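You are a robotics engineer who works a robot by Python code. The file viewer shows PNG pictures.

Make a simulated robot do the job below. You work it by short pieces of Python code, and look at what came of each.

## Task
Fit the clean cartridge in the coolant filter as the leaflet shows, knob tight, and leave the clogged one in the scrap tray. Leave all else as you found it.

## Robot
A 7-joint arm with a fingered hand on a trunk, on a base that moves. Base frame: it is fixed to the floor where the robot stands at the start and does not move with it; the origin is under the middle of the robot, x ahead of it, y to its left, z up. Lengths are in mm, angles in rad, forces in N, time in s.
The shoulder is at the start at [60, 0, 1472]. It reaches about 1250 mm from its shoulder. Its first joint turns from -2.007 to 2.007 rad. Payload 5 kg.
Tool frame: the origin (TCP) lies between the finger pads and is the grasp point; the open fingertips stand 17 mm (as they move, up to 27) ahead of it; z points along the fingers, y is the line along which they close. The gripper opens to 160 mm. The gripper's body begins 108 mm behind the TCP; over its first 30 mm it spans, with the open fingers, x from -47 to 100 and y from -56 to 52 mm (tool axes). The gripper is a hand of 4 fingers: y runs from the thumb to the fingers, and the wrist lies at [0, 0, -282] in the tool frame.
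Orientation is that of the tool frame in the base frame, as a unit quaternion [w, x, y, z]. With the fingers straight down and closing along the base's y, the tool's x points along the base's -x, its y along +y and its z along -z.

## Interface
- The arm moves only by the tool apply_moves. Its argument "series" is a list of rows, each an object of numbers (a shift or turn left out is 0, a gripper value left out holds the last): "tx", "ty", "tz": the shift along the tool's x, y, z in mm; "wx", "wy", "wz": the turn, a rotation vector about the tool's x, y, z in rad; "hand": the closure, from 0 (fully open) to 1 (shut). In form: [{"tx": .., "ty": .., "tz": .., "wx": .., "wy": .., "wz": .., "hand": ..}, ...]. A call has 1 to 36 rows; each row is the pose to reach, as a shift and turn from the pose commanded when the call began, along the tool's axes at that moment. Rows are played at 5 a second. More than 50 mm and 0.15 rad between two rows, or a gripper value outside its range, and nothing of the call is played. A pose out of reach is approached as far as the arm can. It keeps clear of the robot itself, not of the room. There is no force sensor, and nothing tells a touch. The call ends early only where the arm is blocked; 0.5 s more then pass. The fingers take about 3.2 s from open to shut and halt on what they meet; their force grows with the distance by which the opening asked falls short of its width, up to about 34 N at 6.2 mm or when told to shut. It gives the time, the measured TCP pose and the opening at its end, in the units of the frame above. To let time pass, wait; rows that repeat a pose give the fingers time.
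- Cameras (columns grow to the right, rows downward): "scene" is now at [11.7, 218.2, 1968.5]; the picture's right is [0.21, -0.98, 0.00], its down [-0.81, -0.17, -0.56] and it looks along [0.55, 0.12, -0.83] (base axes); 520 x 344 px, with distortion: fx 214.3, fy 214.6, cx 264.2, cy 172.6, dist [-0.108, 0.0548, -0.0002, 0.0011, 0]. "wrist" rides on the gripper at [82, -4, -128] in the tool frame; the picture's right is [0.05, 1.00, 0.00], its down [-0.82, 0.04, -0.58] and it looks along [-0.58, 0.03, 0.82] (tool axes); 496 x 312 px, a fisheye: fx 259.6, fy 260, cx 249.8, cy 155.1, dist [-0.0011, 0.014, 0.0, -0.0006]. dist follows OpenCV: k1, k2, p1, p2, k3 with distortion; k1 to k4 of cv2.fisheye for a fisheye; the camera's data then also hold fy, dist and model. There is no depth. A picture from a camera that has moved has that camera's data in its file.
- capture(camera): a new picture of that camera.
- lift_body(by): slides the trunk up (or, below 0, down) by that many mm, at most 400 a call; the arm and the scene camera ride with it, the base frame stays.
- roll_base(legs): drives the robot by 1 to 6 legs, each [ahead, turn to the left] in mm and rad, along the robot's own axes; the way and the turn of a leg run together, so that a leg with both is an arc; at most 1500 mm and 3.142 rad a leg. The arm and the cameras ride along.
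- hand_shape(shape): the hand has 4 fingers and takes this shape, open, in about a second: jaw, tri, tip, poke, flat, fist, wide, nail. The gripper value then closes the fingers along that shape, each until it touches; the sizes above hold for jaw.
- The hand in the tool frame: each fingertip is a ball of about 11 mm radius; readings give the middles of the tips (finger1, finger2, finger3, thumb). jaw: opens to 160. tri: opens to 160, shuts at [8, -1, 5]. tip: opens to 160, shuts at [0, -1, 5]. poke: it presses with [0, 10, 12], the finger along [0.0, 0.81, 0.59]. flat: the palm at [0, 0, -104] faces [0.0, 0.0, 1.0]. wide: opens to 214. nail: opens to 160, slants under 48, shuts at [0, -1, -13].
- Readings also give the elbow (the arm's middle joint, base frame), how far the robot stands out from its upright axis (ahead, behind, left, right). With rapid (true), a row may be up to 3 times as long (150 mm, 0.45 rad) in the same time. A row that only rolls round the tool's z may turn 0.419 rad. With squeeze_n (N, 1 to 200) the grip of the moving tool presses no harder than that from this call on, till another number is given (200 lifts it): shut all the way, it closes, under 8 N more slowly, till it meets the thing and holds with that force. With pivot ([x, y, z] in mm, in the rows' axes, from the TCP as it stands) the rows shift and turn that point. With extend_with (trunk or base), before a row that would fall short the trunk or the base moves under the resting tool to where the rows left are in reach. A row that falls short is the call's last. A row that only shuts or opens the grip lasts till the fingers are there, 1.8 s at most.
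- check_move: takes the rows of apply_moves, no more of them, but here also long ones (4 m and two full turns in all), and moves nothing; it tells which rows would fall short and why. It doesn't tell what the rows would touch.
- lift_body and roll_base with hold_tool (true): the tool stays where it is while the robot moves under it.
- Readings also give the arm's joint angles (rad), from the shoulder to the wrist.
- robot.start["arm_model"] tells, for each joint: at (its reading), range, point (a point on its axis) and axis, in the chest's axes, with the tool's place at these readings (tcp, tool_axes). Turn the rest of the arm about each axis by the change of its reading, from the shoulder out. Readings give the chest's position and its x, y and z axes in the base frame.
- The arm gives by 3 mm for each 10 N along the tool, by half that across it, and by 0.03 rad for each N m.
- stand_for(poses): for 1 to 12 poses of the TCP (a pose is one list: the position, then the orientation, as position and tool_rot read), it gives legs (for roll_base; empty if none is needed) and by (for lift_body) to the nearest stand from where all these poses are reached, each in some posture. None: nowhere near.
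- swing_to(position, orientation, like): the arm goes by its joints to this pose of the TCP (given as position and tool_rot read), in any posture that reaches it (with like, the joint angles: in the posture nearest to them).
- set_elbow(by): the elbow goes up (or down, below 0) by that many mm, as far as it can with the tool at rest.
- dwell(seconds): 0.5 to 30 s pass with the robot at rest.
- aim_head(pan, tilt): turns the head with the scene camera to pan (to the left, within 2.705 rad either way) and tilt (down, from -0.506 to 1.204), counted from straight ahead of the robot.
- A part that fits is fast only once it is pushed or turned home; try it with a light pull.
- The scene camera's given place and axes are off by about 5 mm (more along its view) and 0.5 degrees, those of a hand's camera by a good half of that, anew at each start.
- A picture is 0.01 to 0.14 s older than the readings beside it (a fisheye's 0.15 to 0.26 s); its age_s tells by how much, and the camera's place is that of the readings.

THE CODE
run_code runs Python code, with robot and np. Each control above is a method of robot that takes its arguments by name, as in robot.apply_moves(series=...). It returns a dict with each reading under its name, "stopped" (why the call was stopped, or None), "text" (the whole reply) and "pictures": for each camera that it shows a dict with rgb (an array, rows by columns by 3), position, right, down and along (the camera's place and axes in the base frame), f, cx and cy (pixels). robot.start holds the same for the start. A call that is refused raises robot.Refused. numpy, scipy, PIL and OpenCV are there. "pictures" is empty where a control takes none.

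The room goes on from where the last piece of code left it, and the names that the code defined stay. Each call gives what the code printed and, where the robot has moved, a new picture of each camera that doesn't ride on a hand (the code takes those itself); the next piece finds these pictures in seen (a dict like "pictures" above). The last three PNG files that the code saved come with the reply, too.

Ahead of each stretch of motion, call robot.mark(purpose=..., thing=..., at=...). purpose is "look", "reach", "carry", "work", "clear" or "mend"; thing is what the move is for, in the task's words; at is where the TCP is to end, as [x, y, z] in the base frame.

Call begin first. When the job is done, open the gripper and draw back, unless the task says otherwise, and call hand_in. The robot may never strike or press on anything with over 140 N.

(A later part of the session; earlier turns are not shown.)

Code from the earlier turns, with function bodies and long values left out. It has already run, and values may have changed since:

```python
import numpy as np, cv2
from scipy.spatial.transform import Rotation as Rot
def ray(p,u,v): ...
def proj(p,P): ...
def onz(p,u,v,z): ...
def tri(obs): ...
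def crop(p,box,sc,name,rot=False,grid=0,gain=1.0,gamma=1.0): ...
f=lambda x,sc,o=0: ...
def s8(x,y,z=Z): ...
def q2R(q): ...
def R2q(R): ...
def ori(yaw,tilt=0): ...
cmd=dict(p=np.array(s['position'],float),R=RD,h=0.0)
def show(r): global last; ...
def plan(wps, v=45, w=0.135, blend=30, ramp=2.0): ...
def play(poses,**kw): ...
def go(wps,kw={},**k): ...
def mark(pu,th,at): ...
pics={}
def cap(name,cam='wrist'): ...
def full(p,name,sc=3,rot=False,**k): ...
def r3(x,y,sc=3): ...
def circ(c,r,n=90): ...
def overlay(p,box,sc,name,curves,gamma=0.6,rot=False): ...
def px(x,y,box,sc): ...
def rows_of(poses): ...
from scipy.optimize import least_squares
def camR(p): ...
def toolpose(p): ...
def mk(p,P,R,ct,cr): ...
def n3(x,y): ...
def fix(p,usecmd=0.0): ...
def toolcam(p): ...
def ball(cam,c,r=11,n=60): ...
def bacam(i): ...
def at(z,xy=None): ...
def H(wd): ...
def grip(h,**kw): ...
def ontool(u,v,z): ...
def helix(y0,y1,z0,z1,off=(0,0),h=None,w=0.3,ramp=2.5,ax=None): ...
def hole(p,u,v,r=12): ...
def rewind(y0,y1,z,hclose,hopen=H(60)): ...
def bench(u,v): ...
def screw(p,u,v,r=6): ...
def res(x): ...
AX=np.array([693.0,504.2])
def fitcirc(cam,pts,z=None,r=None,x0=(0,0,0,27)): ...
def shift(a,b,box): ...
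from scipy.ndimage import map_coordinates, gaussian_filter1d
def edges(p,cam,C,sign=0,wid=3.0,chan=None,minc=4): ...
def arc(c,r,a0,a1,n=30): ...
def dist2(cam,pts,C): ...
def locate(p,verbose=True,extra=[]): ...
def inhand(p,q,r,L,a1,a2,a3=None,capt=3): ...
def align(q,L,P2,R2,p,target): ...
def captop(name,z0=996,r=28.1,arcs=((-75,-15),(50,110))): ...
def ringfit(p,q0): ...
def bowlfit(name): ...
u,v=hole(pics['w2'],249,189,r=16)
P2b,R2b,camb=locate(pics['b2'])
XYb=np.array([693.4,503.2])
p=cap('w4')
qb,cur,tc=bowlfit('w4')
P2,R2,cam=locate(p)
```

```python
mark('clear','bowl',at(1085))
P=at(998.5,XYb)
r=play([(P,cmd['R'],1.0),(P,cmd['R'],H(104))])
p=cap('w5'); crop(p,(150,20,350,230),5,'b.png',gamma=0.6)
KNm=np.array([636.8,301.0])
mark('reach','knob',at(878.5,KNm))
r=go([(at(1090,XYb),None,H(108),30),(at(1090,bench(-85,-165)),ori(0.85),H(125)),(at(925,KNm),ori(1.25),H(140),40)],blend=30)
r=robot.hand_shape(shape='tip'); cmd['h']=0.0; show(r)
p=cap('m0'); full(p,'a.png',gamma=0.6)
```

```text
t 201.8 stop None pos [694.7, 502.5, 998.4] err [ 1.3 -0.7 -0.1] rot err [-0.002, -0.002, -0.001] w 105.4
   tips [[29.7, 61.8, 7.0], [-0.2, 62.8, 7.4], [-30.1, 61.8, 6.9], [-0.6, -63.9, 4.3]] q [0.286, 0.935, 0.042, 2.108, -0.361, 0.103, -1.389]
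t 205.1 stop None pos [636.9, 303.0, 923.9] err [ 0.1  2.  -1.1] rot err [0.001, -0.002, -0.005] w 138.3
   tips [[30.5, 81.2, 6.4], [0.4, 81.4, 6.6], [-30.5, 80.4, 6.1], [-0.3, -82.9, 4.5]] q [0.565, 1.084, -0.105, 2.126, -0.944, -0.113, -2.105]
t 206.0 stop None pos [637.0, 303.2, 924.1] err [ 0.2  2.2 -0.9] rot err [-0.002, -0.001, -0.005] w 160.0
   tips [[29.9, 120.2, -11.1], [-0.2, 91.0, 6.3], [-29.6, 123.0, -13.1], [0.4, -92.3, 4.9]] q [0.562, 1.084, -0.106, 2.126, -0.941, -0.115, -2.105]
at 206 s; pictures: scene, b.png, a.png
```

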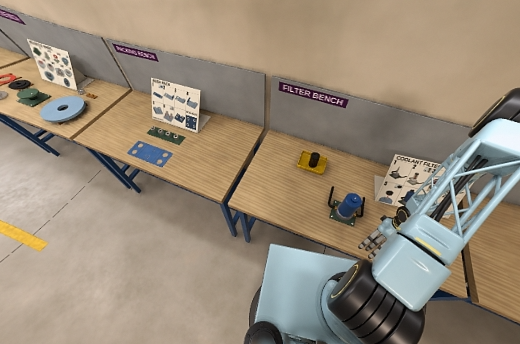

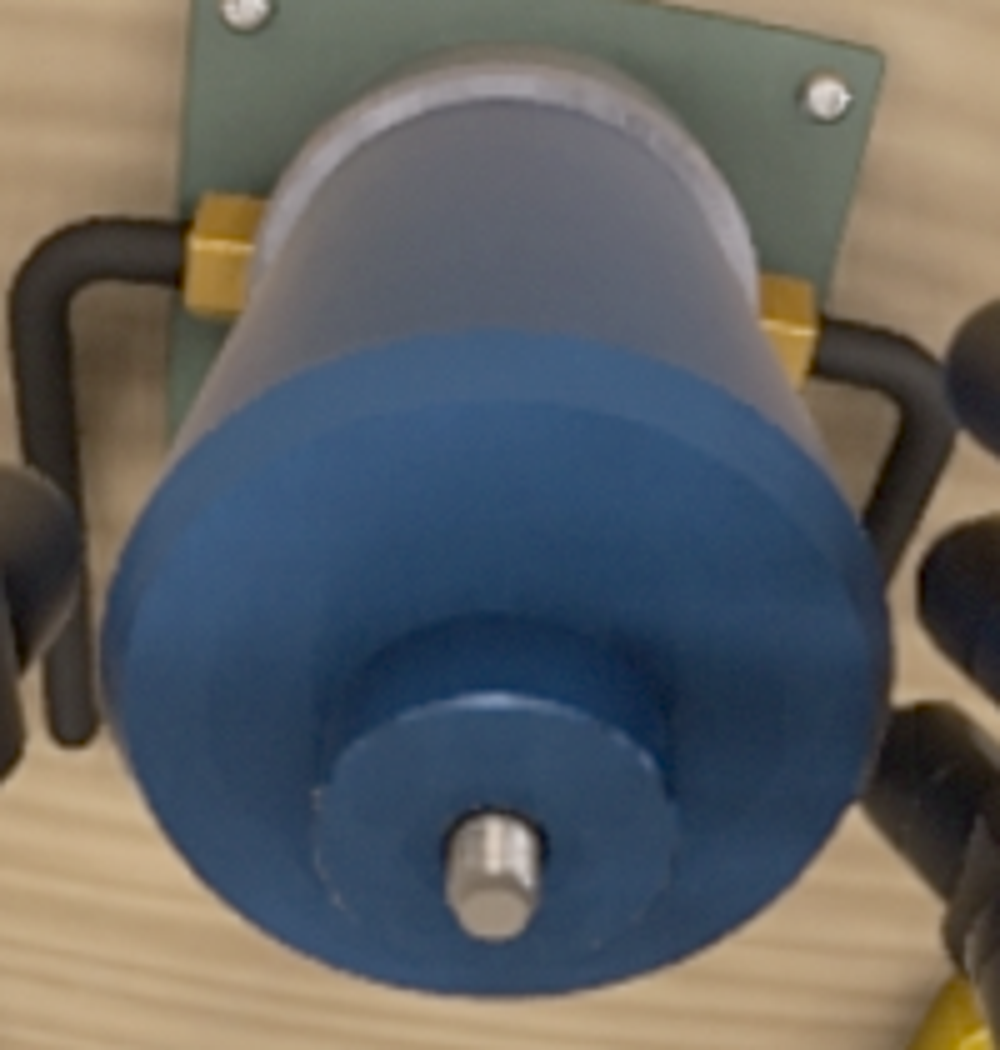

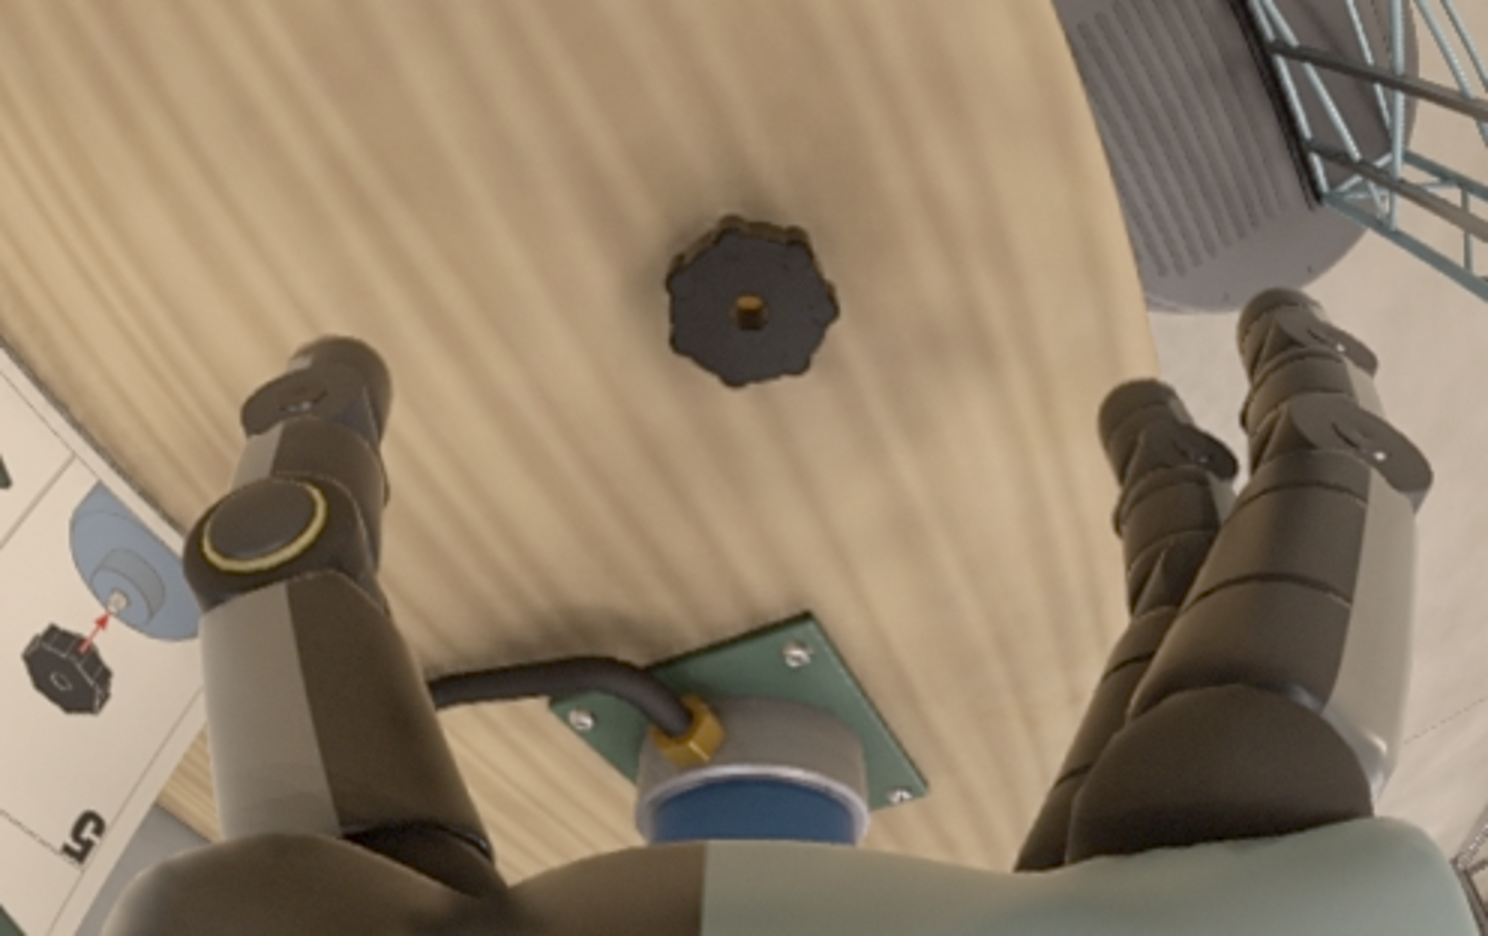

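```python
p=pics['m0'];P2,R2,cam=locate(p)
k1=onz(cam,*n3(750,312),879);print(k1)
kk,e=tri([(cam,*n3(750,312)),(fix(pics['r4'],0.3),*n3(1234,48)),(fix(pics['s2'],0.0),252.1,142.5)]);print(kk,e)
KG=k1[:2]-(P2-cmd['p'])[:2]*0.5;print(KG)
mark('reach','knob',at(879,KG))
pl=plan([(at(890,KG),None,H(64),5),(at(879,KG),None,H(56),4)],ramp=1,blend=2)
P=pl[-1][0]
r=play(pl+[(P,cmd['R'],1.0)]*3,squeeze_n=20)
p=cap('m1'); crop(p,(150,40,350,220),6,'a.png',gamma=0.5)
```

```text
screws 3 res [-2.3  0.8  0.3  0.6  4.6 -3.5] true-cmd [0.4 1.4 0.6] [-0.2  2.3 -6.3]
[635.6 300.4 879. ]
[636.6 300.8 878.8] [1.0, 0.6, 0.5]
[635.4 299.7]
t 210.4 stop None pos [635.8, 299.0, 879.4] err [ 0.4 -0.7  0.4] rot err [-0.002, -0.001, -0.005] w 34.6
   tips [[29.8, 110.9, -3.5], [-0.4, 24.2, 6.0], [-30.2, 110.3, -3.2], [0.0, -32.6, 3.9]] q [0.529, 1.187, -0.143, 2.068, -0.866, -0.171, -2.155]
at 210 s; pictures: scene, a.png
```

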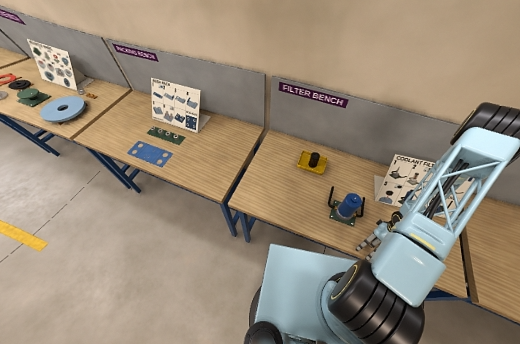

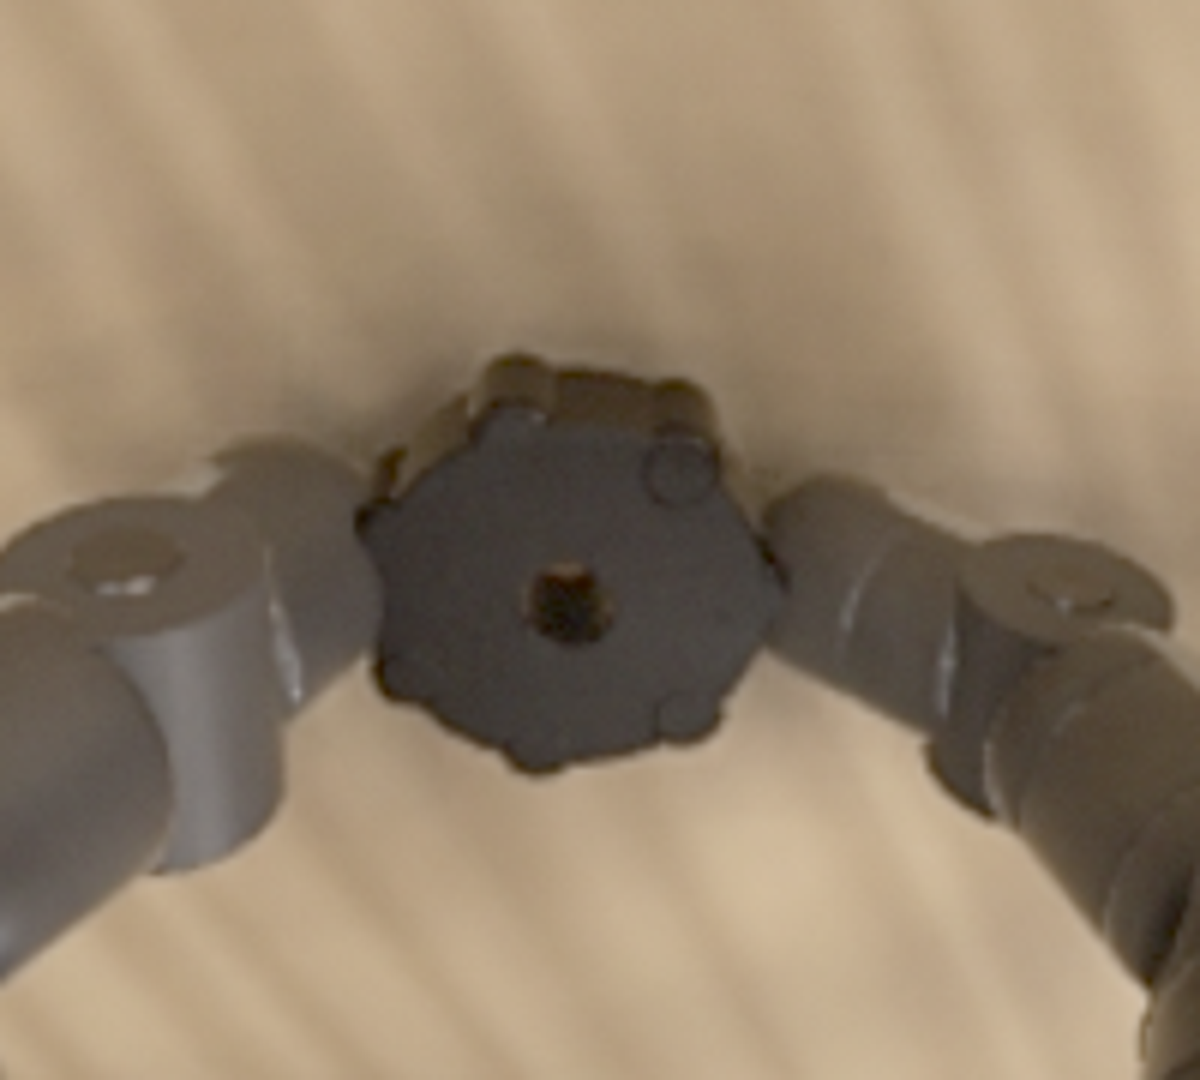

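```python
XYk=AX-ori(2.3).apply([-0.3,-1.5,0])[:2]
mark('carry','knob',at(1066,XYk))
r=go([(at(905,KG),None,None,10),(at(1098,bench(-85,-165)),ori(1.75),None,40),(at(1098,XYk),ori(2.3),None,40),(at(1075,XYk),None,None,10)],blend=40,ramp=2)
p=cap('m2'); full(p,'a.png',gamma=0.6); crop(p,(170,20,330,190),6,'b.png',gamma=0.5)
P2,R2,cam=locate(p)
```

```text
t 214.0 stop None pos [691.1, 503.0, 1075.9] err [-1.   0.   0.9] rot err [0.001, -0.003, -0.005] w 34.6
   tips [[30.2, 97.4, 4.3], [-0.4, 24.2, 6.0], [-30.0, 98.1, 4.6], [0.7, -30.4, 3.5]] q [0.689, 0.859, 0.51, 2.168, -1.145, 0.417, -2.712]
screws 2 res [ 0.2 -0.6  0.1  1.3] true-cmd [-0.6  0.2  0.8] [-1.4  0.3 -4.3]
at 214 s; pictures: scene, a.png, b.png
```

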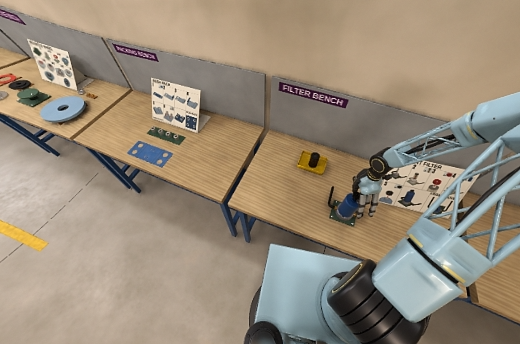

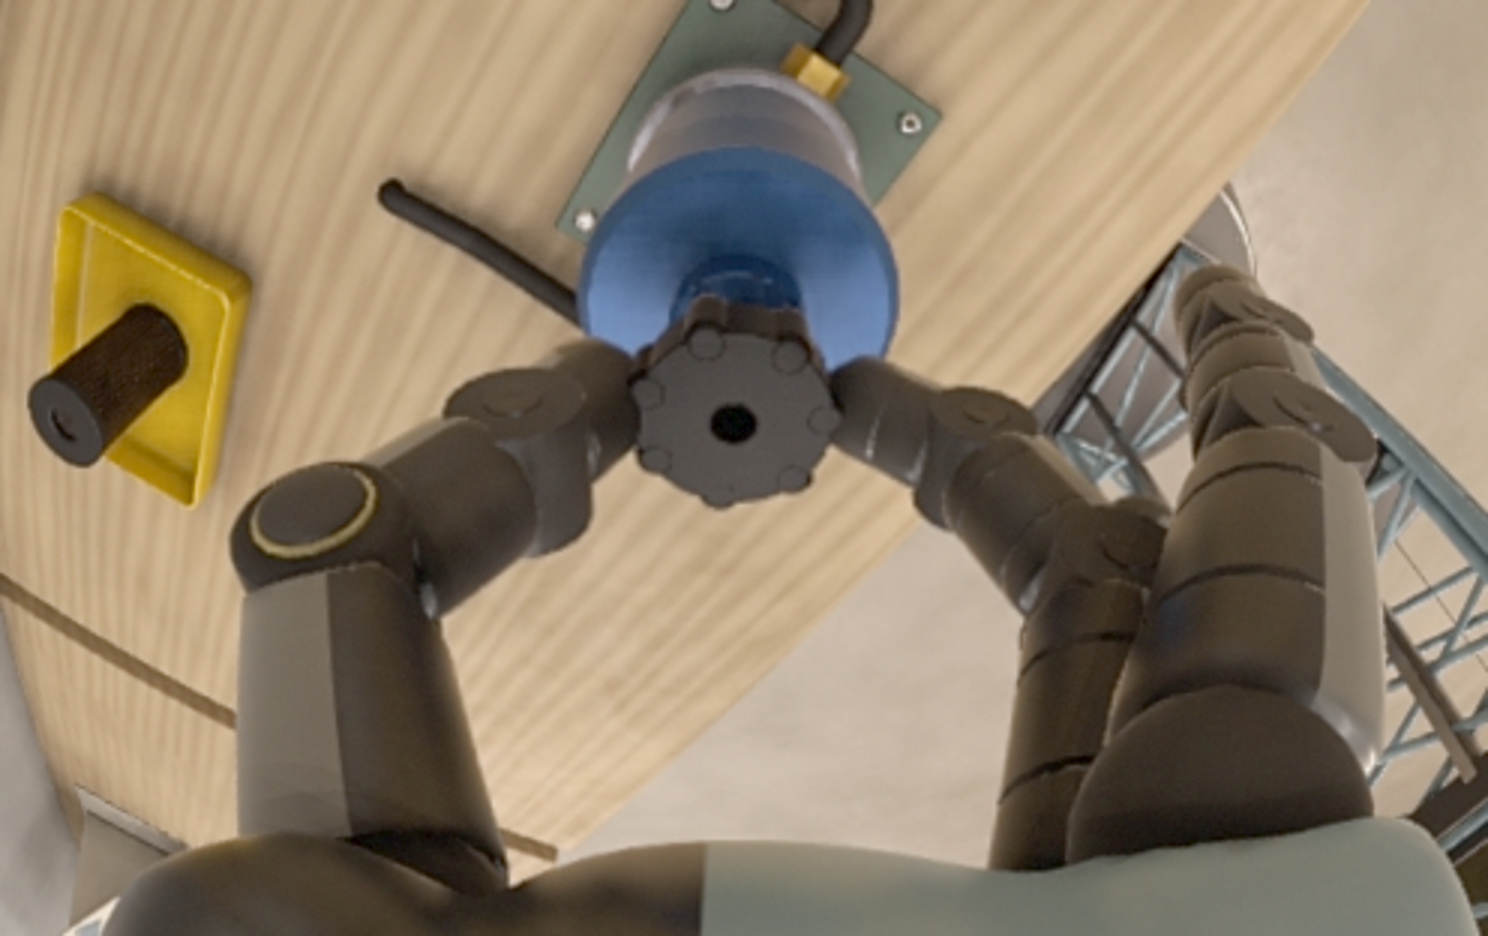

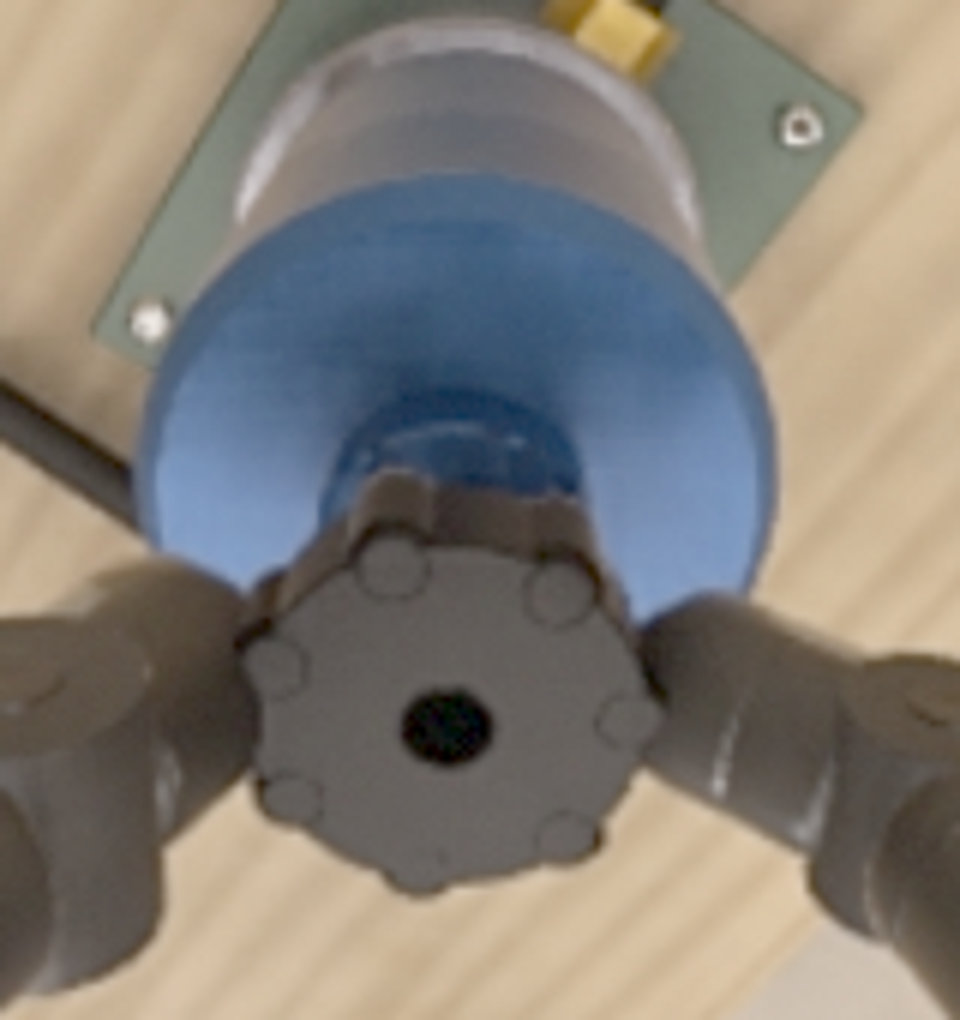

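```python
def knobpose(name,lobes=None,box=None):
    p=pics[name];tc=toolcam(p);h=hole(p,*((244,141) if name[0]=='m' else (252,141)))
    uv=np.array([px(a,b,box,6) for a,b in lobes])
    def rs(q):
        R=Rot.from_rotvec([q[3],q[4],0]);a=q[5]+np.arange(7)*2*np.pi/7
        pts=q[:3]+R.apply(np.c_[RL*np.cos(a),RL*np.sin(a),np.zeros(7)])
        return np.r_[(proj(tc,pts)-uv).ravel(),(proj(tc,q[:3])[0]-h)*2]
    s_=least_squares(rs,[0,0,0,0,0,-0.3]);print(name,'in hand',s_.x[:3],'tilt mrad',s_.x[3:5]*1e3,np.std(s_.fun).round(2));return s_.x
RL=17.0
a=knobpose('g9',[(548,561),(714,580),(790,703),(730,822),(588,857),(461,797),(439,667)],(150,20))
b=knobpose('m2',[(393,570),(560,594),(625,720),(567,835),(415,868),(292,797),(275,667)],(170,20))
def bowlrel(name):
    # bowl shoulder's centre in the tool frame, from its outline
    p=pics[name];tc=toolcam(p);q=np.array([0,0,toolpose(p)[0][2]-1023.5]);z0=q[2]
    for it in range(3):
        e=edges(p,tc,arc(q,40.7,-75,50 if name[0]=='g' else 80,50),chan=[-1,0,1],wid=6 if it==0 else 1.5,minc=2)
        s_=least_squares(lambda q:np.r_[dist2(tc,e,circ(q,40.7,360)),(q[2]-z0)*1.0],q,loss='soft_l1',f_scale=0.3);q=s_.x
    return q
for n in ['g3','g6','g8','g9','g11','g12','m2']:
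    p=pics[n];tc=toolcam(p);q=bowlrel(n);h=hole(p,*((244,141) if n[0]=='m' else (252,141)));o,d=ray(tc,*h);k=o+d*(q[0]-o[0])/d[0]
    print(n,'bowl',q,'knob if on axis in x',k,'dy',round(k[1]-q[1],2),'height over shoulder',round(q[2]-k[2],1))
P2,R2,cam=locate(pics['m2']);print(P2+R2.apply(b[:3]))
P3,R3,cam=locate(pics['g9']);print(P3+R3.apply(a[:3]))
```

```text
g9 in hand [ 3.4  1.8 -4.5] tilt mrad [13.3  3.1] 0.25
m2 in hand [ 3.3 -2.2 -6.4] tilt mrad [20.4 16.1] 0.32
g3 bowl [ 1.3  2.7 38.3] knob if on axis in x [ 1.3  2.6 -4.6] dy -0.06 height over shoulder 42.9
g6 bowl [ 2.4  2.6 39.9] knob if on axis in x [ 2.4  2.7 -3.9] dy 0.13 height over shoulder 43.8
g8 bowl [ 1.7  1.7 42.2] knob if on axis in x [ 1.7  1.8 -3.3] dy 0.07 height over shoulder 45.5
g9 bowl [ 1.3  1.8 44.1] knob if on axis in x [ 1.3  1.9 -1.3] dy 0.14 height over shoulder 45.3
g11 bowl [ 2.2  2.1 45.2] knob if on axis in x [ 2.2  2.3 -4.8] dy 0.22 height over shoulder 50.0
g12 bowl [ 1.3  2.1 48.7] knob if on axis in x [ 1.3  2.8 -3.8] dy 0.68 height over shoulder 52.5
m2 bowl [ 1.6 -2.1 52.4] knob if on axis in x [ 1.6 -2.2 -3.9] dy -0.07 height over shoulder 56.3
screws 2 res [ 0.2 -0.6  0.1  1.3] true-cmd [-0.6  0.2  0.8] [-1.4  0.3 -4.3]
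[ 695.3  502.2 1082.3]
screws 2 res [-0.7 -0.3  0.7  0.4] true-cmd [ 0.3  0.1 -0.5] [-3.3  2.7 -0.9]
[ 695.7  501.9 1073. ]
at 214 s; pictures: none, as the robot has not moved
```

```python
mark('carry','knob',at(1064,XYk))
r=go([(at(1064,XYk),None,None)],v=2.5,ramp=1)
def krel(n):
    p=pics[n];tc=toolcam(p);q=bowlrel(n);h=hole(p,*((245,141) if n[0]=='m' else (252,141)));o,d=ray(tc,*h);k=o+d*(q[0]-o[0])/d[0]
    print(n,'hole',np.round(h,2).tolist(),'bowl',q,'knob',k,'dy',round(k[1]-q[1],2),'height over shoulder',round(q[2]-k[2],1))
p=cap('m3'); crop(p,(170,20,330,190),6,'a.png',gamma=0.5);krel('m2');krel('m3')
for n in('g0','g1','g5','g7','g10'):krel(n)
```

```text
t 215.4 stop None pos [692.4, 502.5, 1066.5] err [ 0.3 -0.5  2.5] rot err [-0.001, -0.002, -0.006] w 34.4
   tips [[30.2, 97.4, 4.3], [-0.4, 24.9, 6.0], [-30.0, 98.1, 4.6], [0.2, -31.4, 3.0]] q [0.675, 0.873, 0.49, 2.161, -1.162, 0.405, -2.695]
m2 hole [244.01, 140.81] bowl [ 1.6 -2.1 52.4] knob [ 1.6 -2.2 -3.9] dy -0.07 height over shoulder 56.3
m3 hole [244.95, 140.48] bowl [ 1.5 -1.4 42.9] knob [ 1.5 -1.7 -3.4] dy -0.27 height over shoulder 46.3
g0 hole [253.63, 143.3] bowl [ 1.5  2.9 37. ] knob [ 1.5  3.3 -5.8] dy 0.32 height over shoulder 42.8
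g1 hole [253.95, 143.11] bowl [ 1.6  3.1 36.7] knob [ 1.6  3.4 -5.8] dy 0.32 height over shoulder 42.5
g5 hole [252.67, 142.1] bowl [ 2.8  2.6 36.1] knob [ 2.8  2.6 -6.8] dy 0.01 height over shoulder 42.8
g7 hole [252.62, 142.42] bowl [ 2.1  2.6 38.2] knob [ 2.1  2.7 -5.9] dy 0.01 height over shoulder 44.1
g10 hole [254.77, 142.52] bowl [ 2.1  3.5 39.9] knob [ 2.1  3.9 -6. ] dy 0.34 height over shoulder 45.9
at 215 s; pictures: scene, a.png
```

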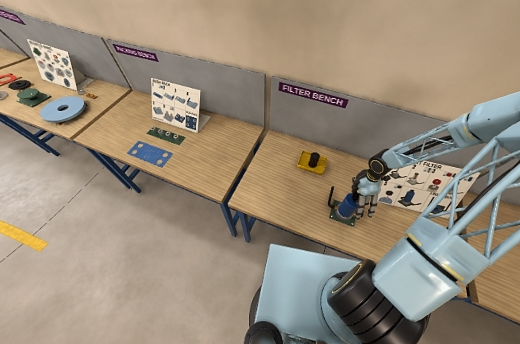

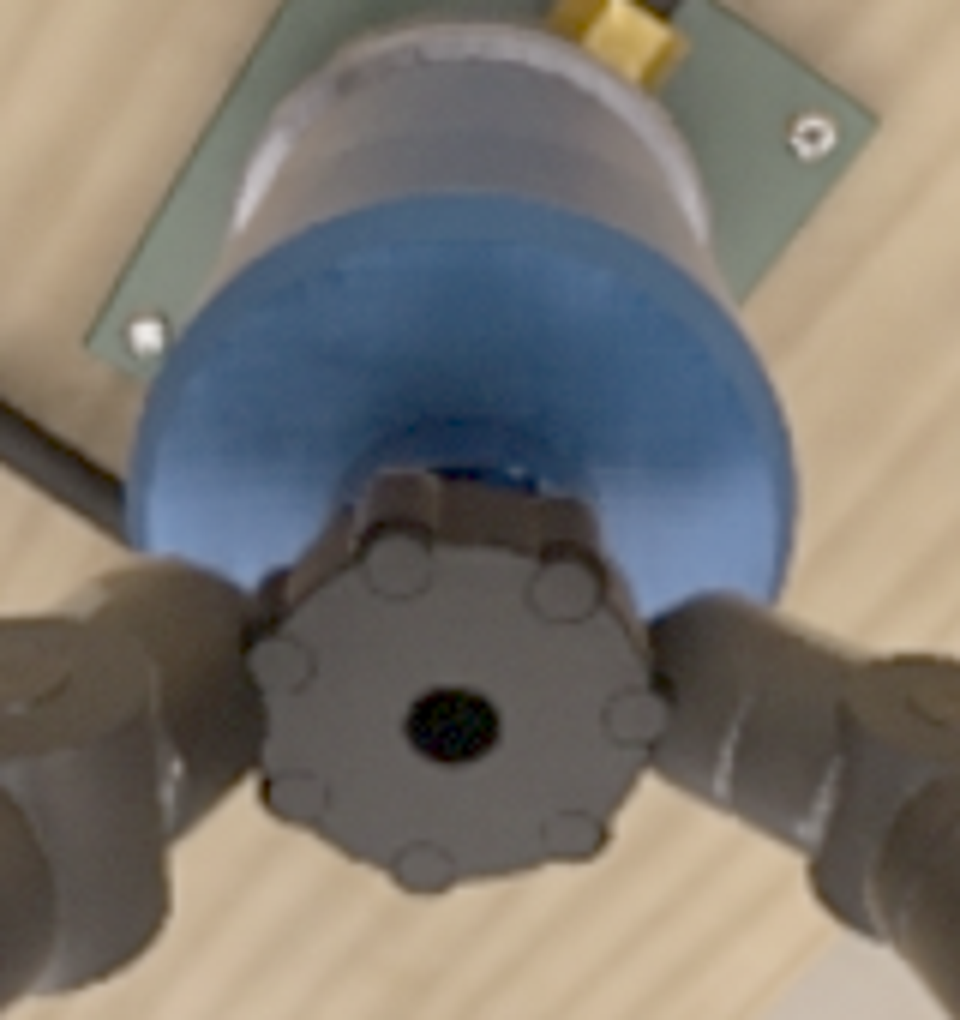

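```python
mark('work','knob',at(1062.5))
pl=helix(2.3,-4.6,1064,1062.5,off=(-0.3,-1.5),w=0.3,ramp=3.5)
r=play(pl,rapid=True)
p=cap('m4'); crop(p,(170,20,330,190),6,'a.png',gamma=0.5);krel('m4')
```

```text
t 221.1 stop None pos [691.9, 503.4, 1064.4] err [ 0.4 -0.3  1.9] rot err [-0.003, 0.003, -0.002] w 34.8
   tips [[30.2, 97.4, 4.3], [-0.4, 24.9, 6.0], [-30.0, 98.1, 4.6], [0.2, -31.4, 3.0]] q [-0.304, 0.939, -0.642, 2.159, 1.297, 0.524, 2.042]
m4 hole [244.64, 141.34] bowl [ 1.4 -1.6 41. ] knob [ 1.4 -1.8 -4.1] dy -0.21 height over shoulder 45.1
at 221 s; pictures: scene, a.png
```

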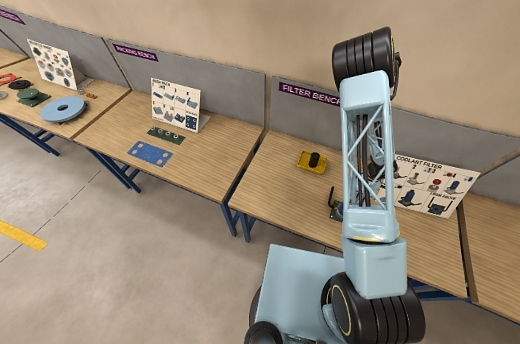

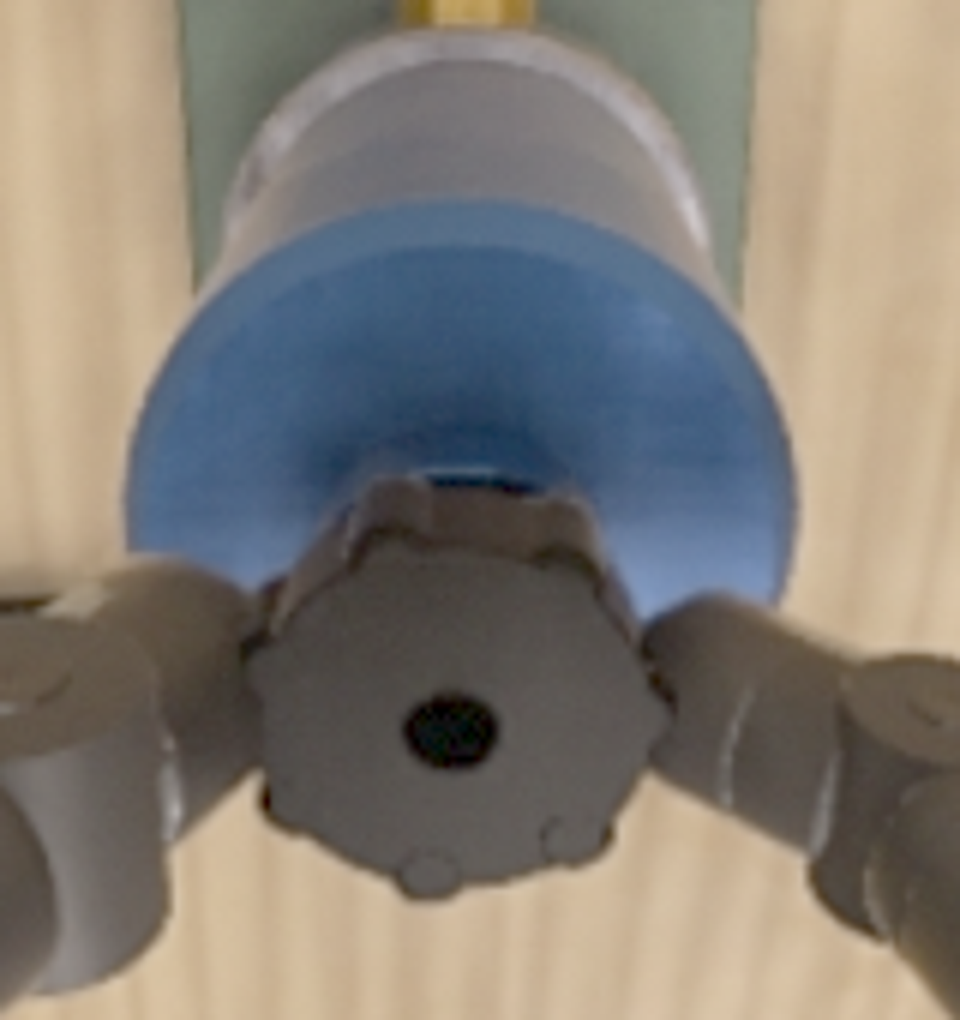

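```python
def rewind2(y0,y1,z0,z1,off=(0,-1.2),sq=20):
    R=ori(y0); P=at(z0)-R.apply([off[0],off[1],0])
    hx=helix(y0,y1,z0,z1,h=H(58),w=0.4,ramp=2,off=off)
    return play([(P,R,cmd['h']),(P,R,H(58))]+hx+[(hx[-1][0],hx[-1][1],1.0)]*2,rapid=True,squeeze_n=sq)
mark('work','knob',at(1061))
r=rewind2(-4.6,2.3,1063.5,1061.5)
p=cap('m5');krel('m5')
r=play(helix(2.3,-4.6,1061.3,1059.8,off=(0,-1.2),w=0.32),rapid=True)
p=cap('m6'); crop(p,(170,20,330,190),6,'a.png',gamma=0.5);krel('m6');crop(pics['m5'],(170,20,330,190),6,'b.png',gamma=0.5)
```

```text
t 228.8 stop None pos [692.6, 503.7, 1060.7] err [ 0.5  0.3 -0.8] rot err [-0.005, -0.002, -0.005] w 33.7
   tips [[29.7, 101.6, 1.5], [-0.4, 26.4, 6.5], [-29.6, 100.7, 1.6], [-0.3, -30.5, 4.5]] q [0.661, 0.878, 0.478, 2.159, -1.173, 0.4, -2.683]
m5 hole [247.16, 143.64] bowl [ 1.9 -0.3 37.6] knob [ 1.9 -0.4 -7.1] dy -0.09 height over shoulder 44.7
t 234.1 stop None pos [692.3, 504.0, 1061.2] err [ 0.5 -0.1  1.4] rot err [-0.001, 0.001, -0.008] w 33.4
   tips [[30.4, 98.0, 4.1], [-0.4, 26.4, 6.5], [-28.9, 98.2, 4.8], [-0.3, -30.5, 4.5]] q [-0.298, 0.944, -0.637, 2.157, 1.318, 0.522, 2.03]
m6 hole [246.9, 143.27] bowl [ 2.3 -0.3 36.3] knob [ 2.3 -0.6 -7.4] dy -0.27 height over shoulder 43.7
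at 234 s; pictures: scene, a.png, b.png
```

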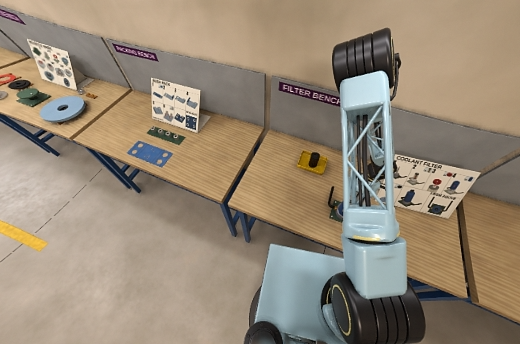

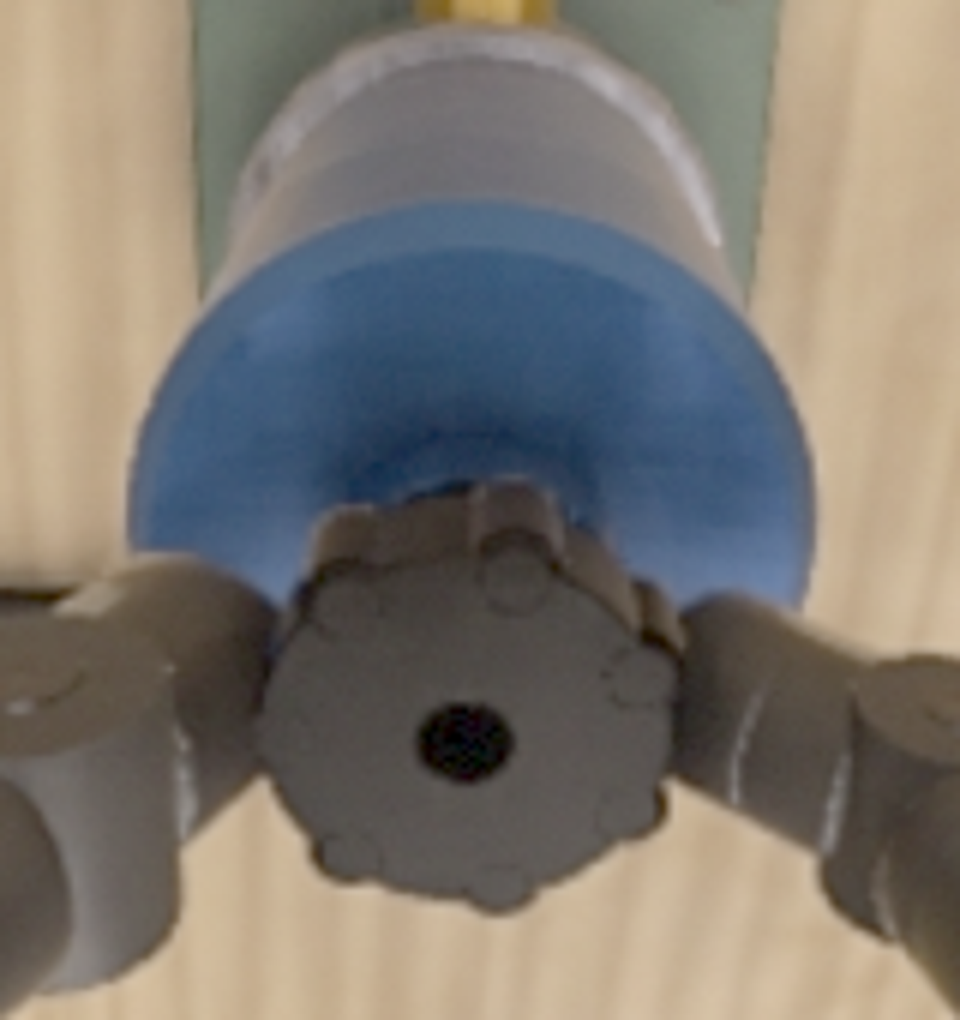

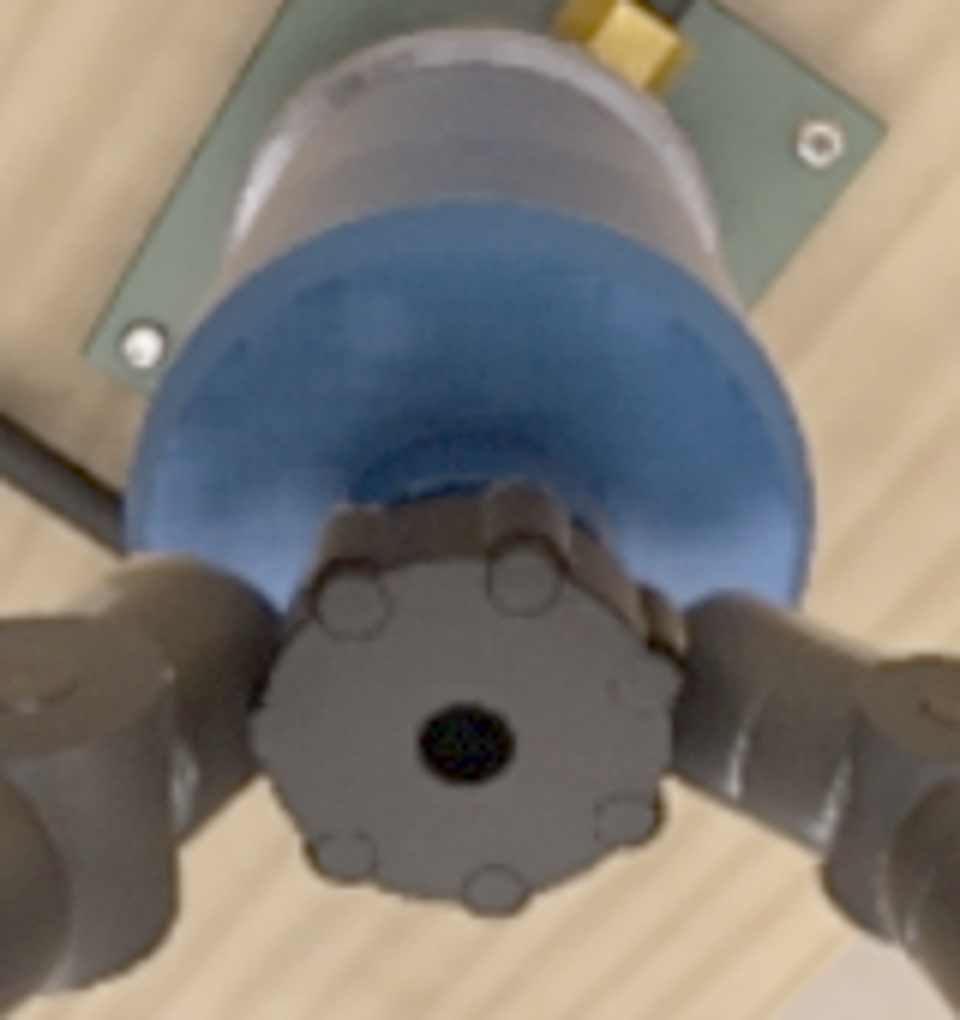

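```python
mark('work','knob',at(1059))
r=rewind2(-4.6,2.3,1060.5,1060.3,off=(0,-0.6))
p=cap('m7');krel('m7')
r=play(helix(2.3,-4.6,1060.2,1058.8,off=(0,-0.6),w=0.32),rapid=True)
p=cap('m8'); crop(p,(170,20,330,190),6,'a.png',gamma=0.5);krel('m8');crop(pics['m7'],(170,20,330,190),6,'b.png',gamma=0.5)
```

```text
t 241.5 stop None pos [691.8, 503.8, 1061.0] err [-0.8 -0.   0.7] rot err [-0.005, 0.002, -0.008] w 36.0
   tips [[29.1, 106.6, -2.4], [-0.4, 26.4, 6.5], [-30.6, 107.0, -2.3], [-0.4, -30.1, 2.8]] q [0.67, 0.881, 0.489, 2.155, -1.166, 0.408, -2.691]
m7 hole [247.38, 142.61] bowl [ 2.  -0.3 37.2] knob [ 2.  -0.3 -6.2] dy -0.02 height over shoulder 43.4
t 247.0 stop None pos [692.2, 505.0, 1060.0] err [-0.2  0.9  1.2] rot err [0.002, -0.004, -0.005] w 35.3
   tips [[30.8, 95.2, 5.1], [-0.4, 26.4, 6.5], [-29.7, 94.9, 4.7], [-0.3, -29.6, 3.8]] q [-0.3, 0.946, -0.639, 2.157, 1.321, 0.522, 2.026]
m8 hole [247.09, 142.41] bowl [ 2.3 -0.1 36.2] knob [ 2.3 -0.5 -6.4] dy -0.39 height over shoulder 42.6
at 247 s; pictures: scene, a.png, b.png
```

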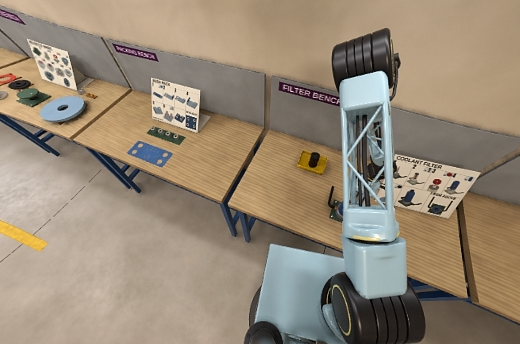

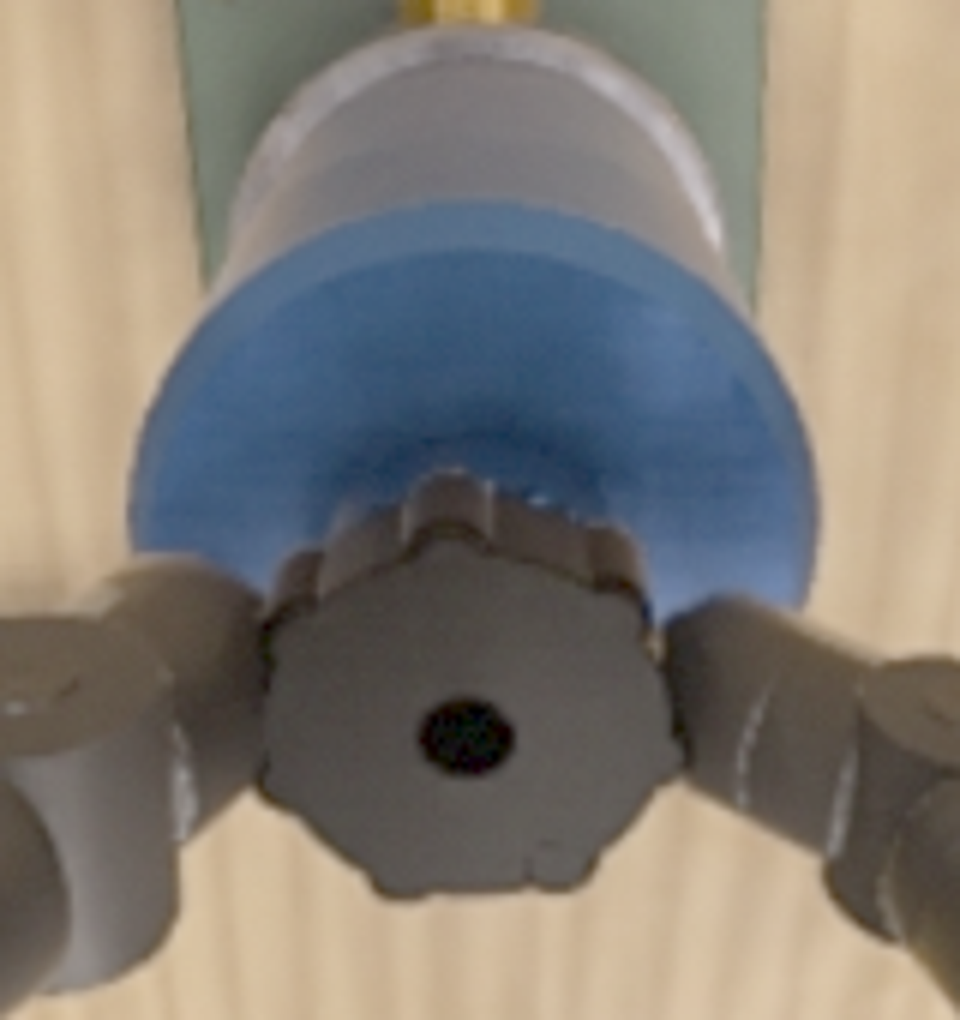

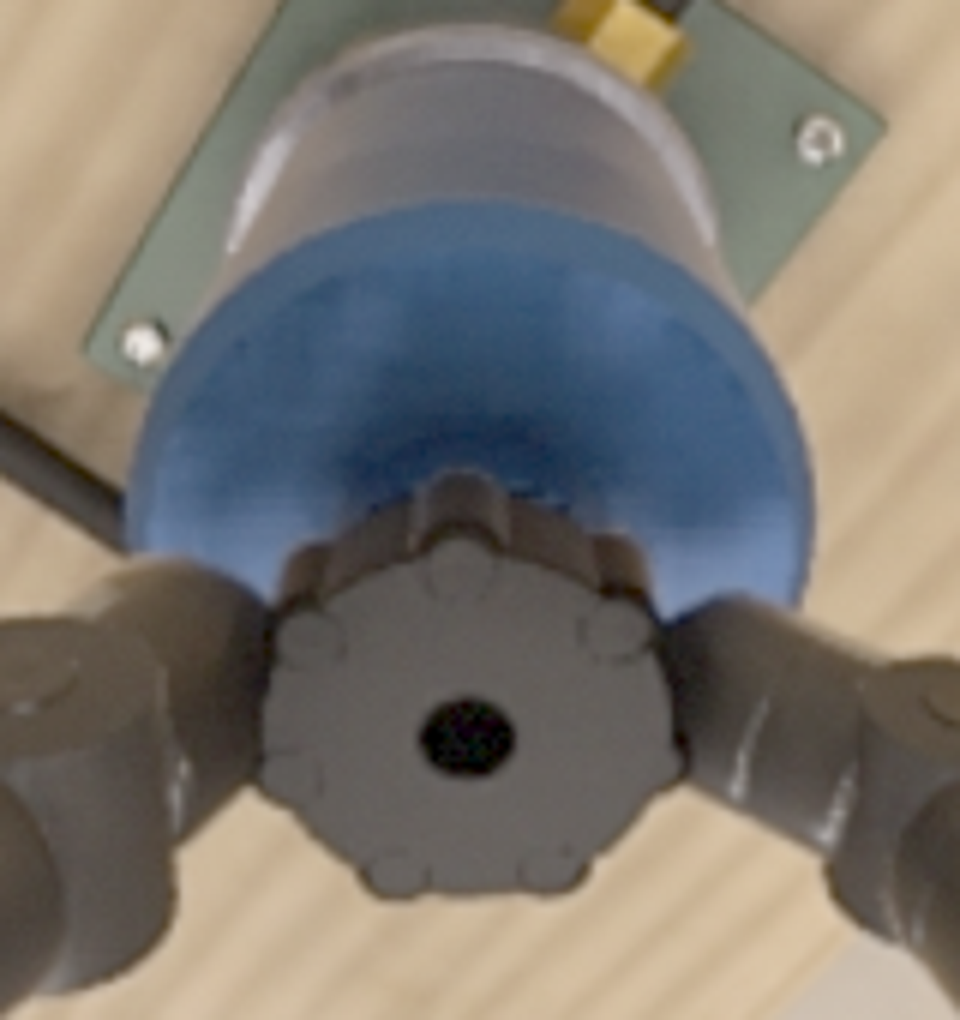

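```python
mark('work','knob',at(1058))
r=rewind2(-4.6,2.3,1059.5,1059.0,off=(0,-0.6),sq=200)
p=cap('m9');krel('m9')
def lobeang(n):
    p=pics[n];tc=toolcam(p);h=hole(p,247,142);o,d=ray(tc,*h);k=o+d*(-2-o[2])/d[2]
    a=np.linspace(0,2*np.pi,360,endpoint=False);m=(np.abs(np.degrees(a)-180)<55)
    uv=proj(tc,np.c_[k[0]+20.3*np.cos(a),k[1]+20.3*np.sin(a),np.full(360,-2.)]);g=map_coordinates(p['rgb'].astype(float).mean(2),[uv[:,1],uv[:,0]],order=1)
    g=g[m]-g[m].mean(); return round(float(np.degrees(np.angle((-g*np.exp(7j*a[m])).sum()))/7),1)
print([(n,lobeang(n)) for n in('m5','m6','m7','m8','m9')])
r=play(helix(2.3,-0.2,1058.9,1058.4,off=(0,-0.6),w=0.28),rapid=True)
p=cap('m10'); crop(p,(170,20,330,190),6,'a.png',gamma=0.5);krel('m10');print(lobeang('m10'));crop(pics['m9'],(170,20,330,190),6,'b.png',gamma=0.5)
```

```text
t 254.5 stop None pos [691.9, 504.9, 1060.0] err [-0.7  1.1  1. ] rot err [-0.005, 0.004, -0.005] w 34.4
   tips [[30.2, 108.7, -3.3], [-0.4, 26.4, 6.5], [-29.9, 109.0, -2.8], [-0.3, -29.6, 3.8]] q [0.648, 0.878, 0.463, 2.154, -1.147, 0.391, -2.704]
m9 hole [247.66, 142.13] bowl [ 2.2 -0.2 36.3] knob [ 2.2 -0.1 -6.1] dy 0.04 height over shoulder 42.4
[('m5', 14.2), ('m6', 11.7), ('m7', -4.4), ('m8', -7.9), ('m9', 25.5)]
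t 257.2 stop None pos [694.6, 504.0, 1059.5] err [ 1.5 -0.8  1.1] rot err [0.005, -0.007, -0.004] w 34.2
   tips [[29.7, 99.1, 2.3], [-0.4, 26.4, 6.5], [-30.2, 94.8, 4.1], [0.9, -29.4, 2.9]] q [0.3, 0.806, 0.056, 2.155, -0.211, 0.176, -1.038]
m10 hole [248.2, 142.16] bowl [ 2.6 -0.3 35.1] knob [ 2.6  0.1 -6.7] dy 0.43 height over shoulder 41.8
24.0
at 257 s; pictures: scene, a.png, b.png
```

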